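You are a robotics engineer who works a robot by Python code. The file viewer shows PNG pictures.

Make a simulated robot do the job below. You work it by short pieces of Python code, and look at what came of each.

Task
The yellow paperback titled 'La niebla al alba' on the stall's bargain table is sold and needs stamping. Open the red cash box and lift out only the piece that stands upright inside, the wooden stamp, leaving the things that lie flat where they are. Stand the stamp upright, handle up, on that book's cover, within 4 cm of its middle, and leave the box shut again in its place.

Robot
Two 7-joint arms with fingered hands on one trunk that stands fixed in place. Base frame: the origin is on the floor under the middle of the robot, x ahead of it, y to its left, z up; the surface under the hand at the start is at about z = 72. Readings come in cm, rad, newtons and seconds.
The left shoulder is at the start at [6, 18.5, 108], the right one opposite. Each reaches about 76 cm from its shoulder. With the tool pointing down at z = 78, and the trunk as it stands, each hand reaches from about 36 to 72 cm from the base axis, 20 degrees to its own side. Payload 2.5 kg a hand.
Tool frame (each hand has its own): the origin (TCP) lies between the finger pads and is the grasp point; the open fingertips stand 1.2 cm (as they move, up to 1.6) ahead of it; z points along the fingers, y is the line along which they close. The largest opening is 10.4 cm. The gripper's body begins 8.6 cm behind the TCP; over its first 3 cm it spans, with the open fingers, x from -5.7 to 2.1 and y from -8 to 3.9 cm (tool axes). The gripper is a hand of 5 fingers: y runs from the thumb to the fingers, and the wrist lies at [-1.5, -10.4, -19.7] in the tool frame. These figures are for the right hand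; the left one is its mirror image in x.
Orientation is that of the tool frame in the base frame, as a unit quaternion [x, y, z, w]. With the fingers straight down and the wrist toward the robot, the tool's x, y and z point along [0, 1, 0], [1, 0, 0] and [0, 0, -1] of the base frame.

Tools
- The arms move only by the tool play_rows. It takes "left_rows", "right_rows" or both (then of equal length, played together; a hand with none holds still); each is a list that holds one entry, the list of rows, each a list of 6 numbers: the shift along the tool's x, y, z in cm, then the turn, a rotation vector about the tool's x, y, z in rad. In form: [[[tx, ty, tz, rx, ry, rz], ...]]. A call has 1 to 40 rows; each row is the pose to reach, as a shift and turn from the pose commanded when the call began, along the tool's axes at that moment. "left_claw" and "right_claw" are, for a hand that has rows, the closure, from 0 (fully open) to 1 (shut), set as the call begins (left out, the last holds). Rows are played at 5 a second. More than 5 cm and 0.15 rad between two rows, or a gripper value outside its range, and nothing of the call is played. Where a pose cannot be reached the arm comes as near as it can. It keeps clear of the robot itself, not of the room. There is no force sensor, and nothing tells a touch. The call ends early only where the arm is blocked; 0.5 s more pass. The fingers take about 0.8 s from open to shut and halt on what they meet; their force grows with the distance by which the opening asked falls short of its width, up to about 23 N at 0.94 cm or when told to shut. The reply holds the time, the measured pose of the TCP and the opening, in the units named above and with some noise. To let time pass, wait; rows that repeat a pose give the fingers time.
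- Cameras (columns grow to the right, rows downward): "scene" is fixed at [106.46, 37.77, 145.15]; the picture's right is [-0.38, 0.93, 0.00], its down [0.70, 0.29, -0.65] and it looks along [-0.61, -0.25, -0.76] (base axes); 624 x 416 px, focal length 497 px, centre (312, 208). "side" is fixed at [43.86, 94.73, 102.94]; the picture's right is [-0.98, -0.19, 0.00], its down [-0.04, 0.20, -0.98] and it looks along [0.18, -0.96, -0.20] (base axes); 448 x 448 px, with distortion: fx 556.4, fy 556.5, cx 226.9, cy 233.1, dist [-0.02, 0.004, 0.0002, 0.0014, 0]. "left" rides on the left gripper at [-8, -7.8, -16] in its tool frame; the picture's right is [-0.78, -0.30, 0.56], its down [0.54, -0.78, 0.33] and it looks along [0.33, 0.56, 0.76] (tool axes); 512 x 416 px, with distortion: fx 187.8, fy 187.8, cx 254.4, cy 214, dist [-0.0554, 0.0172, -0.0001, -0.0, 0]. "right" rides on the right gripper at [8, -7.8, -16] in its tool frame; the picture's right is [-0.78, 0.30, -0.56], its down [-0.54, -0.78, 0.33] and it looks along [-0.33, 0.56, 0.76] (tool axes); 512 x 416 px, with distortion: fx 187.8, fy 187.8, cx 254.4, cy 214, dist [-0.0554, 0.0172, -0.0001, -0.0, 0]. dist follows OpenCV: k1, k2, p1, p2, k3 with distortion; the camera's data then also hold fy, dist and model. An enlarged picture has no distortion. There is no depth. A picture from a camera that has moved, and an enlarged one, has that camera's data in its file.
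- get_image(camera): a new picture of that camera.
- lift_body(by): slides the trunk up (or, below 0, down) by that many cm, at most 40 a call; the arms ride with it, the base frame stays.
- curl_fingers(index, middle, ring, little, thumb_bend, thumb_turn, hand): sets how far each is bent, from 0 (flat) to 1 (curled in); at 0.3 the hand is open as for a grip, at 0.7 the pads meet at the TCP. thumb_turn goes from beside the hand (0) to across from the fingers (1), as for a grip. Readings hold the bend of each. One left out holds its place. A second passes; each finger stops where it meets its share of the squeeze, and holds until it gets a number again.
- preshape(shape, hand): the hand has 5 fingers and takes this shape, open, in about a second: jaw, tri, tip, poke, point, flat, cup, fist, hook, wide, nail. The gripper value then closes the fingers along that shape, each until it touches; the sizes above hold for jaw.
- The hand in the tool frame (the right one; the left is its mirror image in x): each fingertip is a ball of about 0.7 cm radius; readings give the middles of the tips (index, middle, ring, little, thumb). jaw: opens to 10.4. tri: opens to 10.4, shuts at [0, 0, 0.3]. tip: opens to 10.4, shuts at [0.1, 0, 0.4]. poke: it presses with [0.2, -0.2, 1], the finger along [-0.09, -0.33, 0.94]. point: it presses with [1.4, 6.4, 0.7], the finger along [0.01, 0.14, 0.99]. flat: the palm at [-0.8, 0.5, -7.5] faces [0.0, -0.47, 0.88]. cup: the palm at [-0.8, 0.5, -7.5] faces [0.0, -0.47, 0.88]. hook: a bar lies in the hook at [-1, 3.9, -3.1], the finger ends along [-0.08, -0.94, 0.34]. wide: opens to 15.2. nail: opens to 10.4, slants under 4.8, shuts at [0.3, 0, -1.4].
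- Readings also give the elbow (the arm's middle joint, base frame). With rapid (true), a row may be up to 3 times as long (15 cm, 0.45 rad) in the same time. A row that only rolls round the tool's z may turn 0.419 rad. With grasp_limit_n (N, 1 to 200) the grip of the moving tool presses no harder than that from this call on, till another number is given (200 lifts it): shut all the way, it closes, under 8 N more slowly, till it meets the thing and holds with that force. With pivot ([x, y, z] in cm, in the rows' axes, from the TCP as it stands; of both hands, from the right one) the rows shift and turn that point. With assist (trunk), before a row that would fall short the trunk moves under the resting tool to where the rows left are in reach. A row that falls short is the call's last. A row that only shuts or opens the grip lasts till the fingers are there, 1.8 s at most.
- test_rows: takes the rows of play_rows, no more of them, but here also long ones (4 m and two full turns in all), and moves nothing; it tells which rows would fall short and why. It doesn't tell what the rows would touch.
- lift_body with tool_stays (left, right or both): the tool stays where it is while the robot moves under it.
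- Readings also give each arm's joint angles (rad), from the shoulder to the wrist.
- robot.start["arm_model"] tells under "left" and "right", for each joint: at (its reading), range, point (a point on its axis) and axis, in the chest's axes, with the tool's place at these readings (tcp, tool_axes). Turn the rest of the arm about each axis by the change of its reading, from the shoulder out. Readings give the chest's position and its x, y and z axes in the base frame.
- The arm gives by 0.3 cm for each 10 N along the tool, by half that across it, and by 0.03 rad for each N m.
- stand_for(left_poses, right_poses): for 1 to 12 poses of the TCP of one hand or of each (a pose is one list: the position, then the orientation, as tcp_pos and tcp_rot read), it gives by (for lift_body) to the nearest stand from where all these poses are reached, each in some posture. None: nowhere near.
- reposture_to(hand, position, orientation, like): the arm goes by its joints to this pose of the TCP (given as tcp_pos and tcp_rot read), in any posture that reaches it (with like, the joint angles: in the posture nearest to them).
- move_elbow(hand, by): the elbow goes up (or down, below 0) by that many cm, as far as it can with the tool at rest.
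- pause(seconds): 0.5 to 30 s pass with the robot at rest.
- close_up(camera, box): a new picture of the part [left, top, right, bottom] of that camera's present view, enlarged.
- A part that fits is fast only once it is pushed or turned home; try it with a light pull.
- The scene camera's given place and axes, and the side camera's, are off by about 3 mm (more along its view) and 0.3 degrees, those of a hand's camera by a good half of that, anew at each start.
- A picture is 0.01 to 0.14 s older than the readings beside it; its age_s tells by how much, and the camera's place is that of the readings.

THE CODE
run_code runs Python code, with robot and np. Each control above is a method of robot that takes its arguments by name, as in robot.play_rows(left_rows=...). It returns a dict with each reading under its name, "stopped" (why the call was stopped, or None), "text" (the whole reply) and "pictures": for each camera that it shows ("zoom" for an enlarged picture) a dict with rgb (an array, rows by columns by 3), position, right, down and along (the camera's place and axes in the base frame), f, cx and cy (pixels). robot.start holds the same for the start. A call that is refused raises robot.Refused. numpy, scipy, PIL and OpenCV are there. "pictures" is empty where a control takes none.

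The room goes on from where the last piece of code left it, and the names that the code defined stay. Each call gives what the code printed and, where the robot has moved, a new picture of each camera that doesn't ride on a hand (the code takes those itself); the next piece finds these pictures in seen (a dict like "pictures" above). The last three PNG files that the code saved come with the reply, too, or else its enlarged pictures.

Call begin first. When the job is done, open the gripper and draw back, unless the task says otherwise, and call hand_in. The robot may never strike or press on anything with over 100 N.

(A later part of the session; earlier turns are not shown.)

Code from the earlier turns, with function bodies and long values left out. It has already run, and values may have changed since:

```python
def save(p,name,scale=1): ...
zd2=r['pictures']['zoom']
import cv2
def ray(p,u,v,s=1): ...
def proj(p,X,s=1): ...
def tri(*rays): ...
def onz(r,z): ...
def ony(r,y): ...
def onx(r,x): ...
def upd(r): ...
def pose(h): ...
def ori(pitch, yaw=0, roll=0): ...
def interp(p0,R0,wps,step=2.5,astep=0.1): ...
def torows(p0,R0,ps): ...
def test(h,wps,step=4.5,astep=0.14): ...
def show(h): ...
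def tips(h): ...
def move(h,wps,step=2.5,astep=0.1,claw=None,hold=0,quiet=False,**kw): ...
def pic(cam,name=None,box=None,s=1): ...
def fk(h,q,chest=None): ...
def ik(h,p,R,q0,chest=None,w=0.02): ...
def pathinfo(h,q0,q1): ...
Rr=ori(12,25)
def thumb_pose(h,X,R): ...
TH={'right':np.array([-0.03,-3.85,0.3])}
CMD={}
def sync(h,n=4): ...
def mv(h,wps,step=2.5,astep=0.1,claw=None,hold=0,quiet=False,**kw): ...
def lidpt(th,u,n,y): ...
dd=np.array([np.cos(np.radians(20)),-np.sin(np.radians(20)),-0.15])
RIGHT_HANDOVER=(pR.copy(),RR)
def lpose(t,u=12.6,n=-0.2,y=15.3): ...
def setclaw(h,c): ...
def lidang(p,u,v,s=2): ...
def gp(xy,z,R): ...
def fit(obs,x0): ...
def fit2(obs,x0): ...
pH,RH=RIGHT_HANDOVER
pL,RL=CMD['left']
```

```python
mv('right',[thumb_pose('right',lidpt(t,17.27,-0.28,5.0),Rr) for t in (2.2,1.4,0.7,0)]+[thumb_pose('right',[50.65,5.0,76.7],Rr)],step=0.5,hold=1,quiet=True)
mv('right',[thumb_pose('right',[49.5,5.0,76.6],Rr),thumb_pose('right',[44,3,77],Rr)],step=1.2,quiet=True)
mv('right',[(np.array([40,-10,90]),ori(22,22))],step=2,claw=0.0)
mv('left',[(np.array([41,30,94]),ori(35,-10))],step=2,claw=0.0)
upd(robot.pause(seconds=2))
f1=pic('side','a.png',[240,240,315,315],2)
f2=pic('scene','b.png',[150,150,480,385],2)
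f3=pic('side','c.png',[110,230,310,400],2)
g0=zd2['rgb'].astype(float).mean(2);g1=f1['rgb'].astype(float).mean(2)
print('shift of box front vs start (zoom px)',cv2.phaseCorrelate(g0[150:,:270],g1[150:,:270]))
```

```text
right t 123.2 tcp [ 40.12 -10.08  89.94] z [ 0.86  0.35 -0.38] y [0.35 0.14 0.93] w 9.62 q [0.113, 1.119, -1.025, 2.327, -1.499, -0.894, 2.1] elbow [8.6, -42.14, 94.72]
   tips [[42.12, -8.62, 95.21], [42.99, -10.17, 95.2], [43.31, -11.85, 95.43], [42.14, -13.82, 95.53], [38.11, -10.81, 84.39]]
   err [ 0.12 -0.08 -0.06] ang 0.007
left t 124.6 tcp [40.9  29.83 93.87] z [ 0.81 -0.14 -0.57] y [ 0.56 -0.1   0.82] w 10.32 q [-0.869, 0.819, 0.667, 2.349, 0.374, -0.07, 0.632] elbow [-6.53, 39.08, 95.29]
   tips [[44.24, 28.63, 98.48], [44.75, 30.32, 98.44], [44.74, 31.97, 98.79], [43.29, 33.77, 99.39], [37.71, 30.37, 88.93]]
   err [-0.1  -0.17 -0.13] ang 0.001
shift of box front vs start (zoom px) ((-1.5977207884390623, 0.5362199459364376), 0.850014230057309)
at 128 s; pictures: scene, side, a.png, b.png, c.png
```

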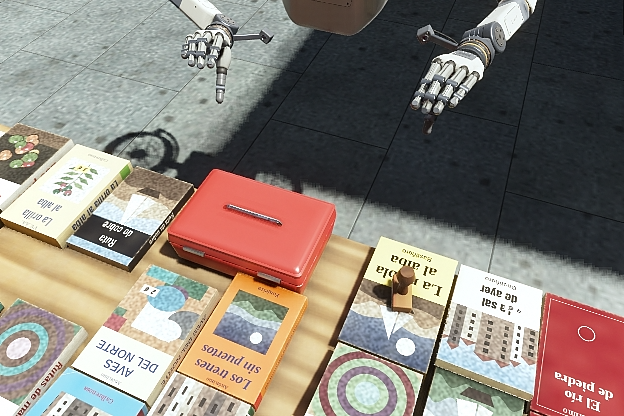

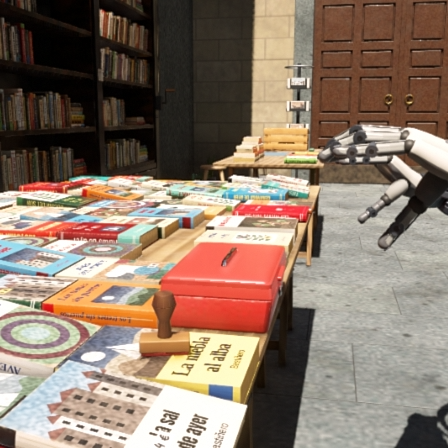

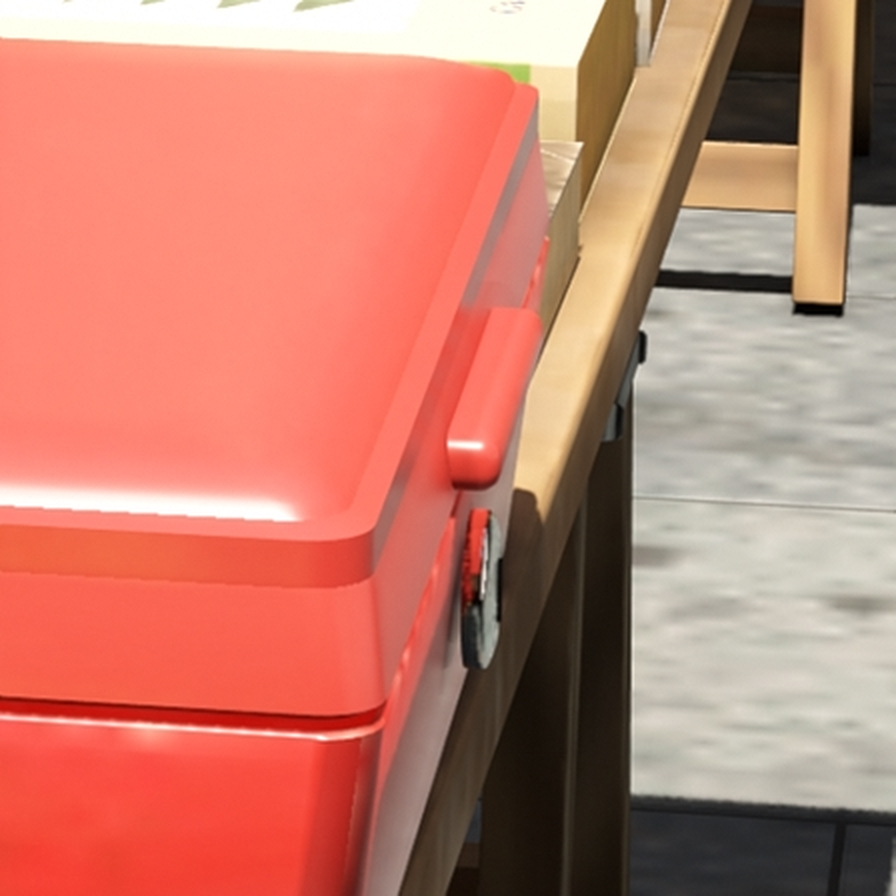

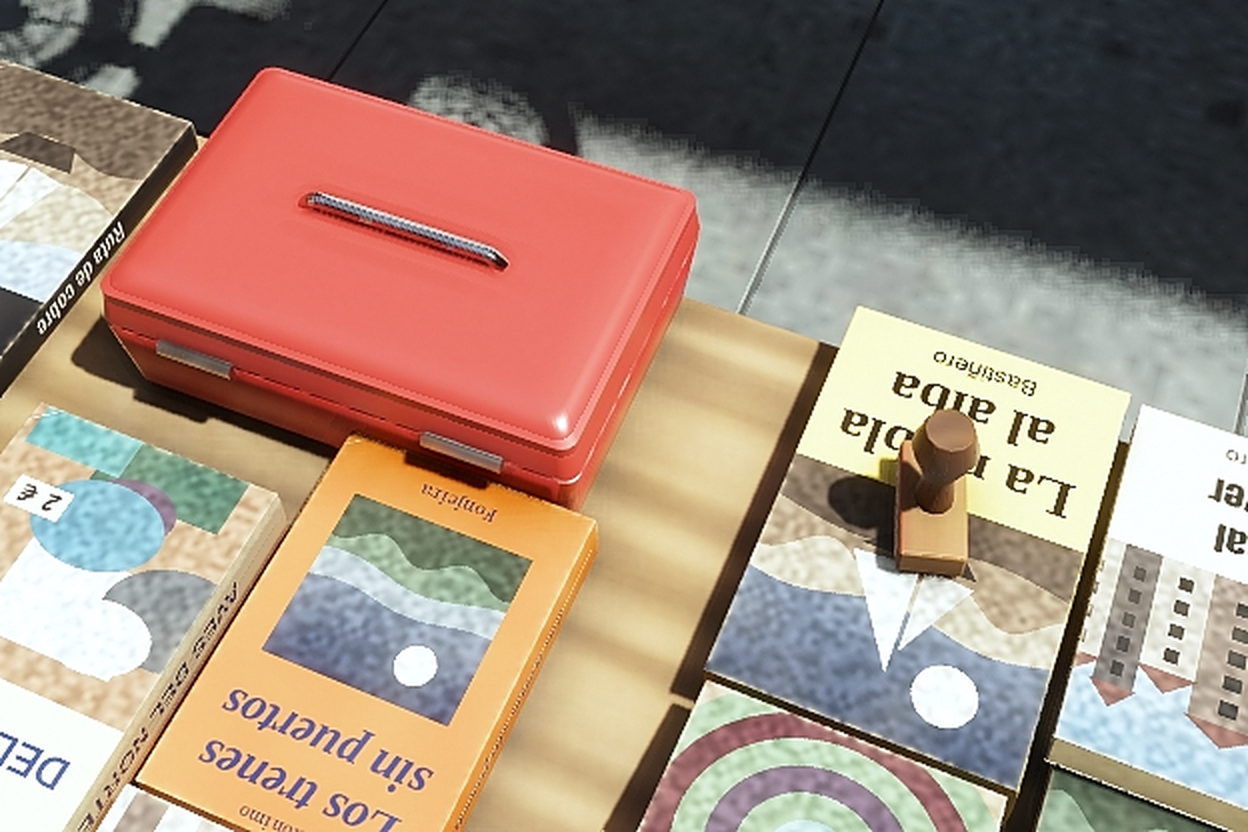

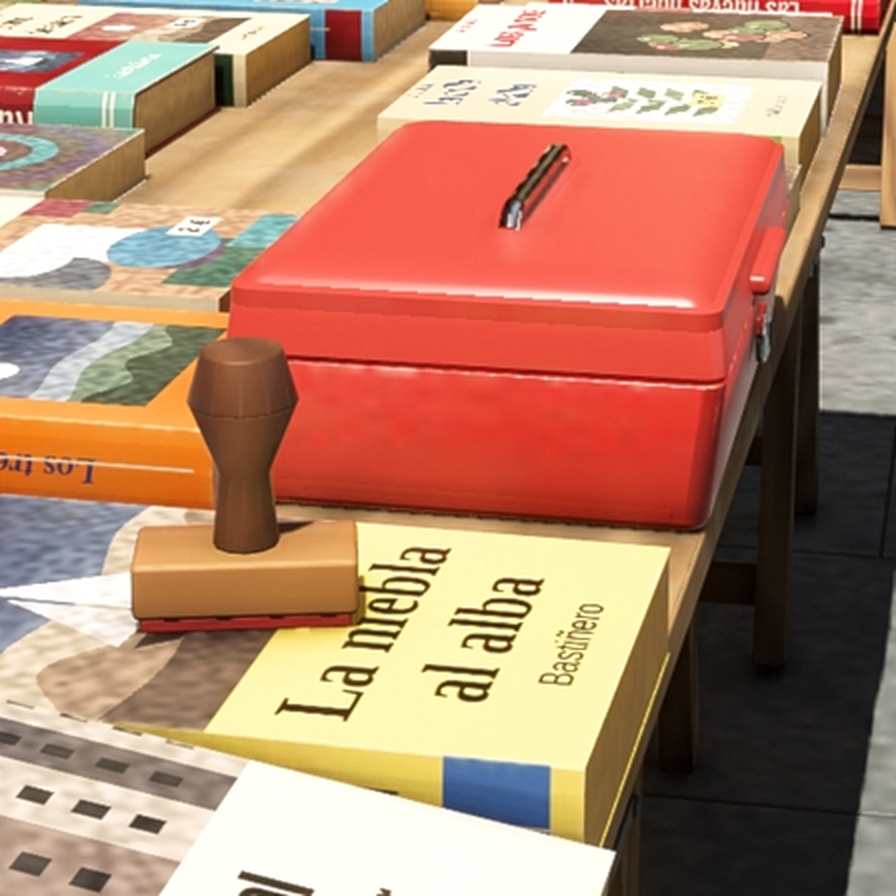

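```python
C=np.mean([onz(ray(f2,u,v,2),75.25) for u,v in [(858,306),(1131,394),(1016,793),(705,672)]],0)
S=onz(ray(f2,950,431,2),75.25+7.28)
print('scene: book middle',C,'stamp',S,'dist',np.linalg.norm((C-S)[:2]))
print('side: stamp',onz(ray(f3,242,350,2),75.25+7.28), 'tri',tri(ray(f3,242,350,2),ray(f2,950,431,2)))
```

```text
scene: book middle [62.78 35.44 75.25] stamp [62.6  35.26 82.53] dist 0.2566215828315227
side: stamp [62.88 34.31 82.53] tri (array([62.67, 35.23, 82.78]), array([0.09, 0.09]))
at 128 s; pictures: none, as the robot has not moved
```

Request:
hand_in()

```text
Handed in.
```

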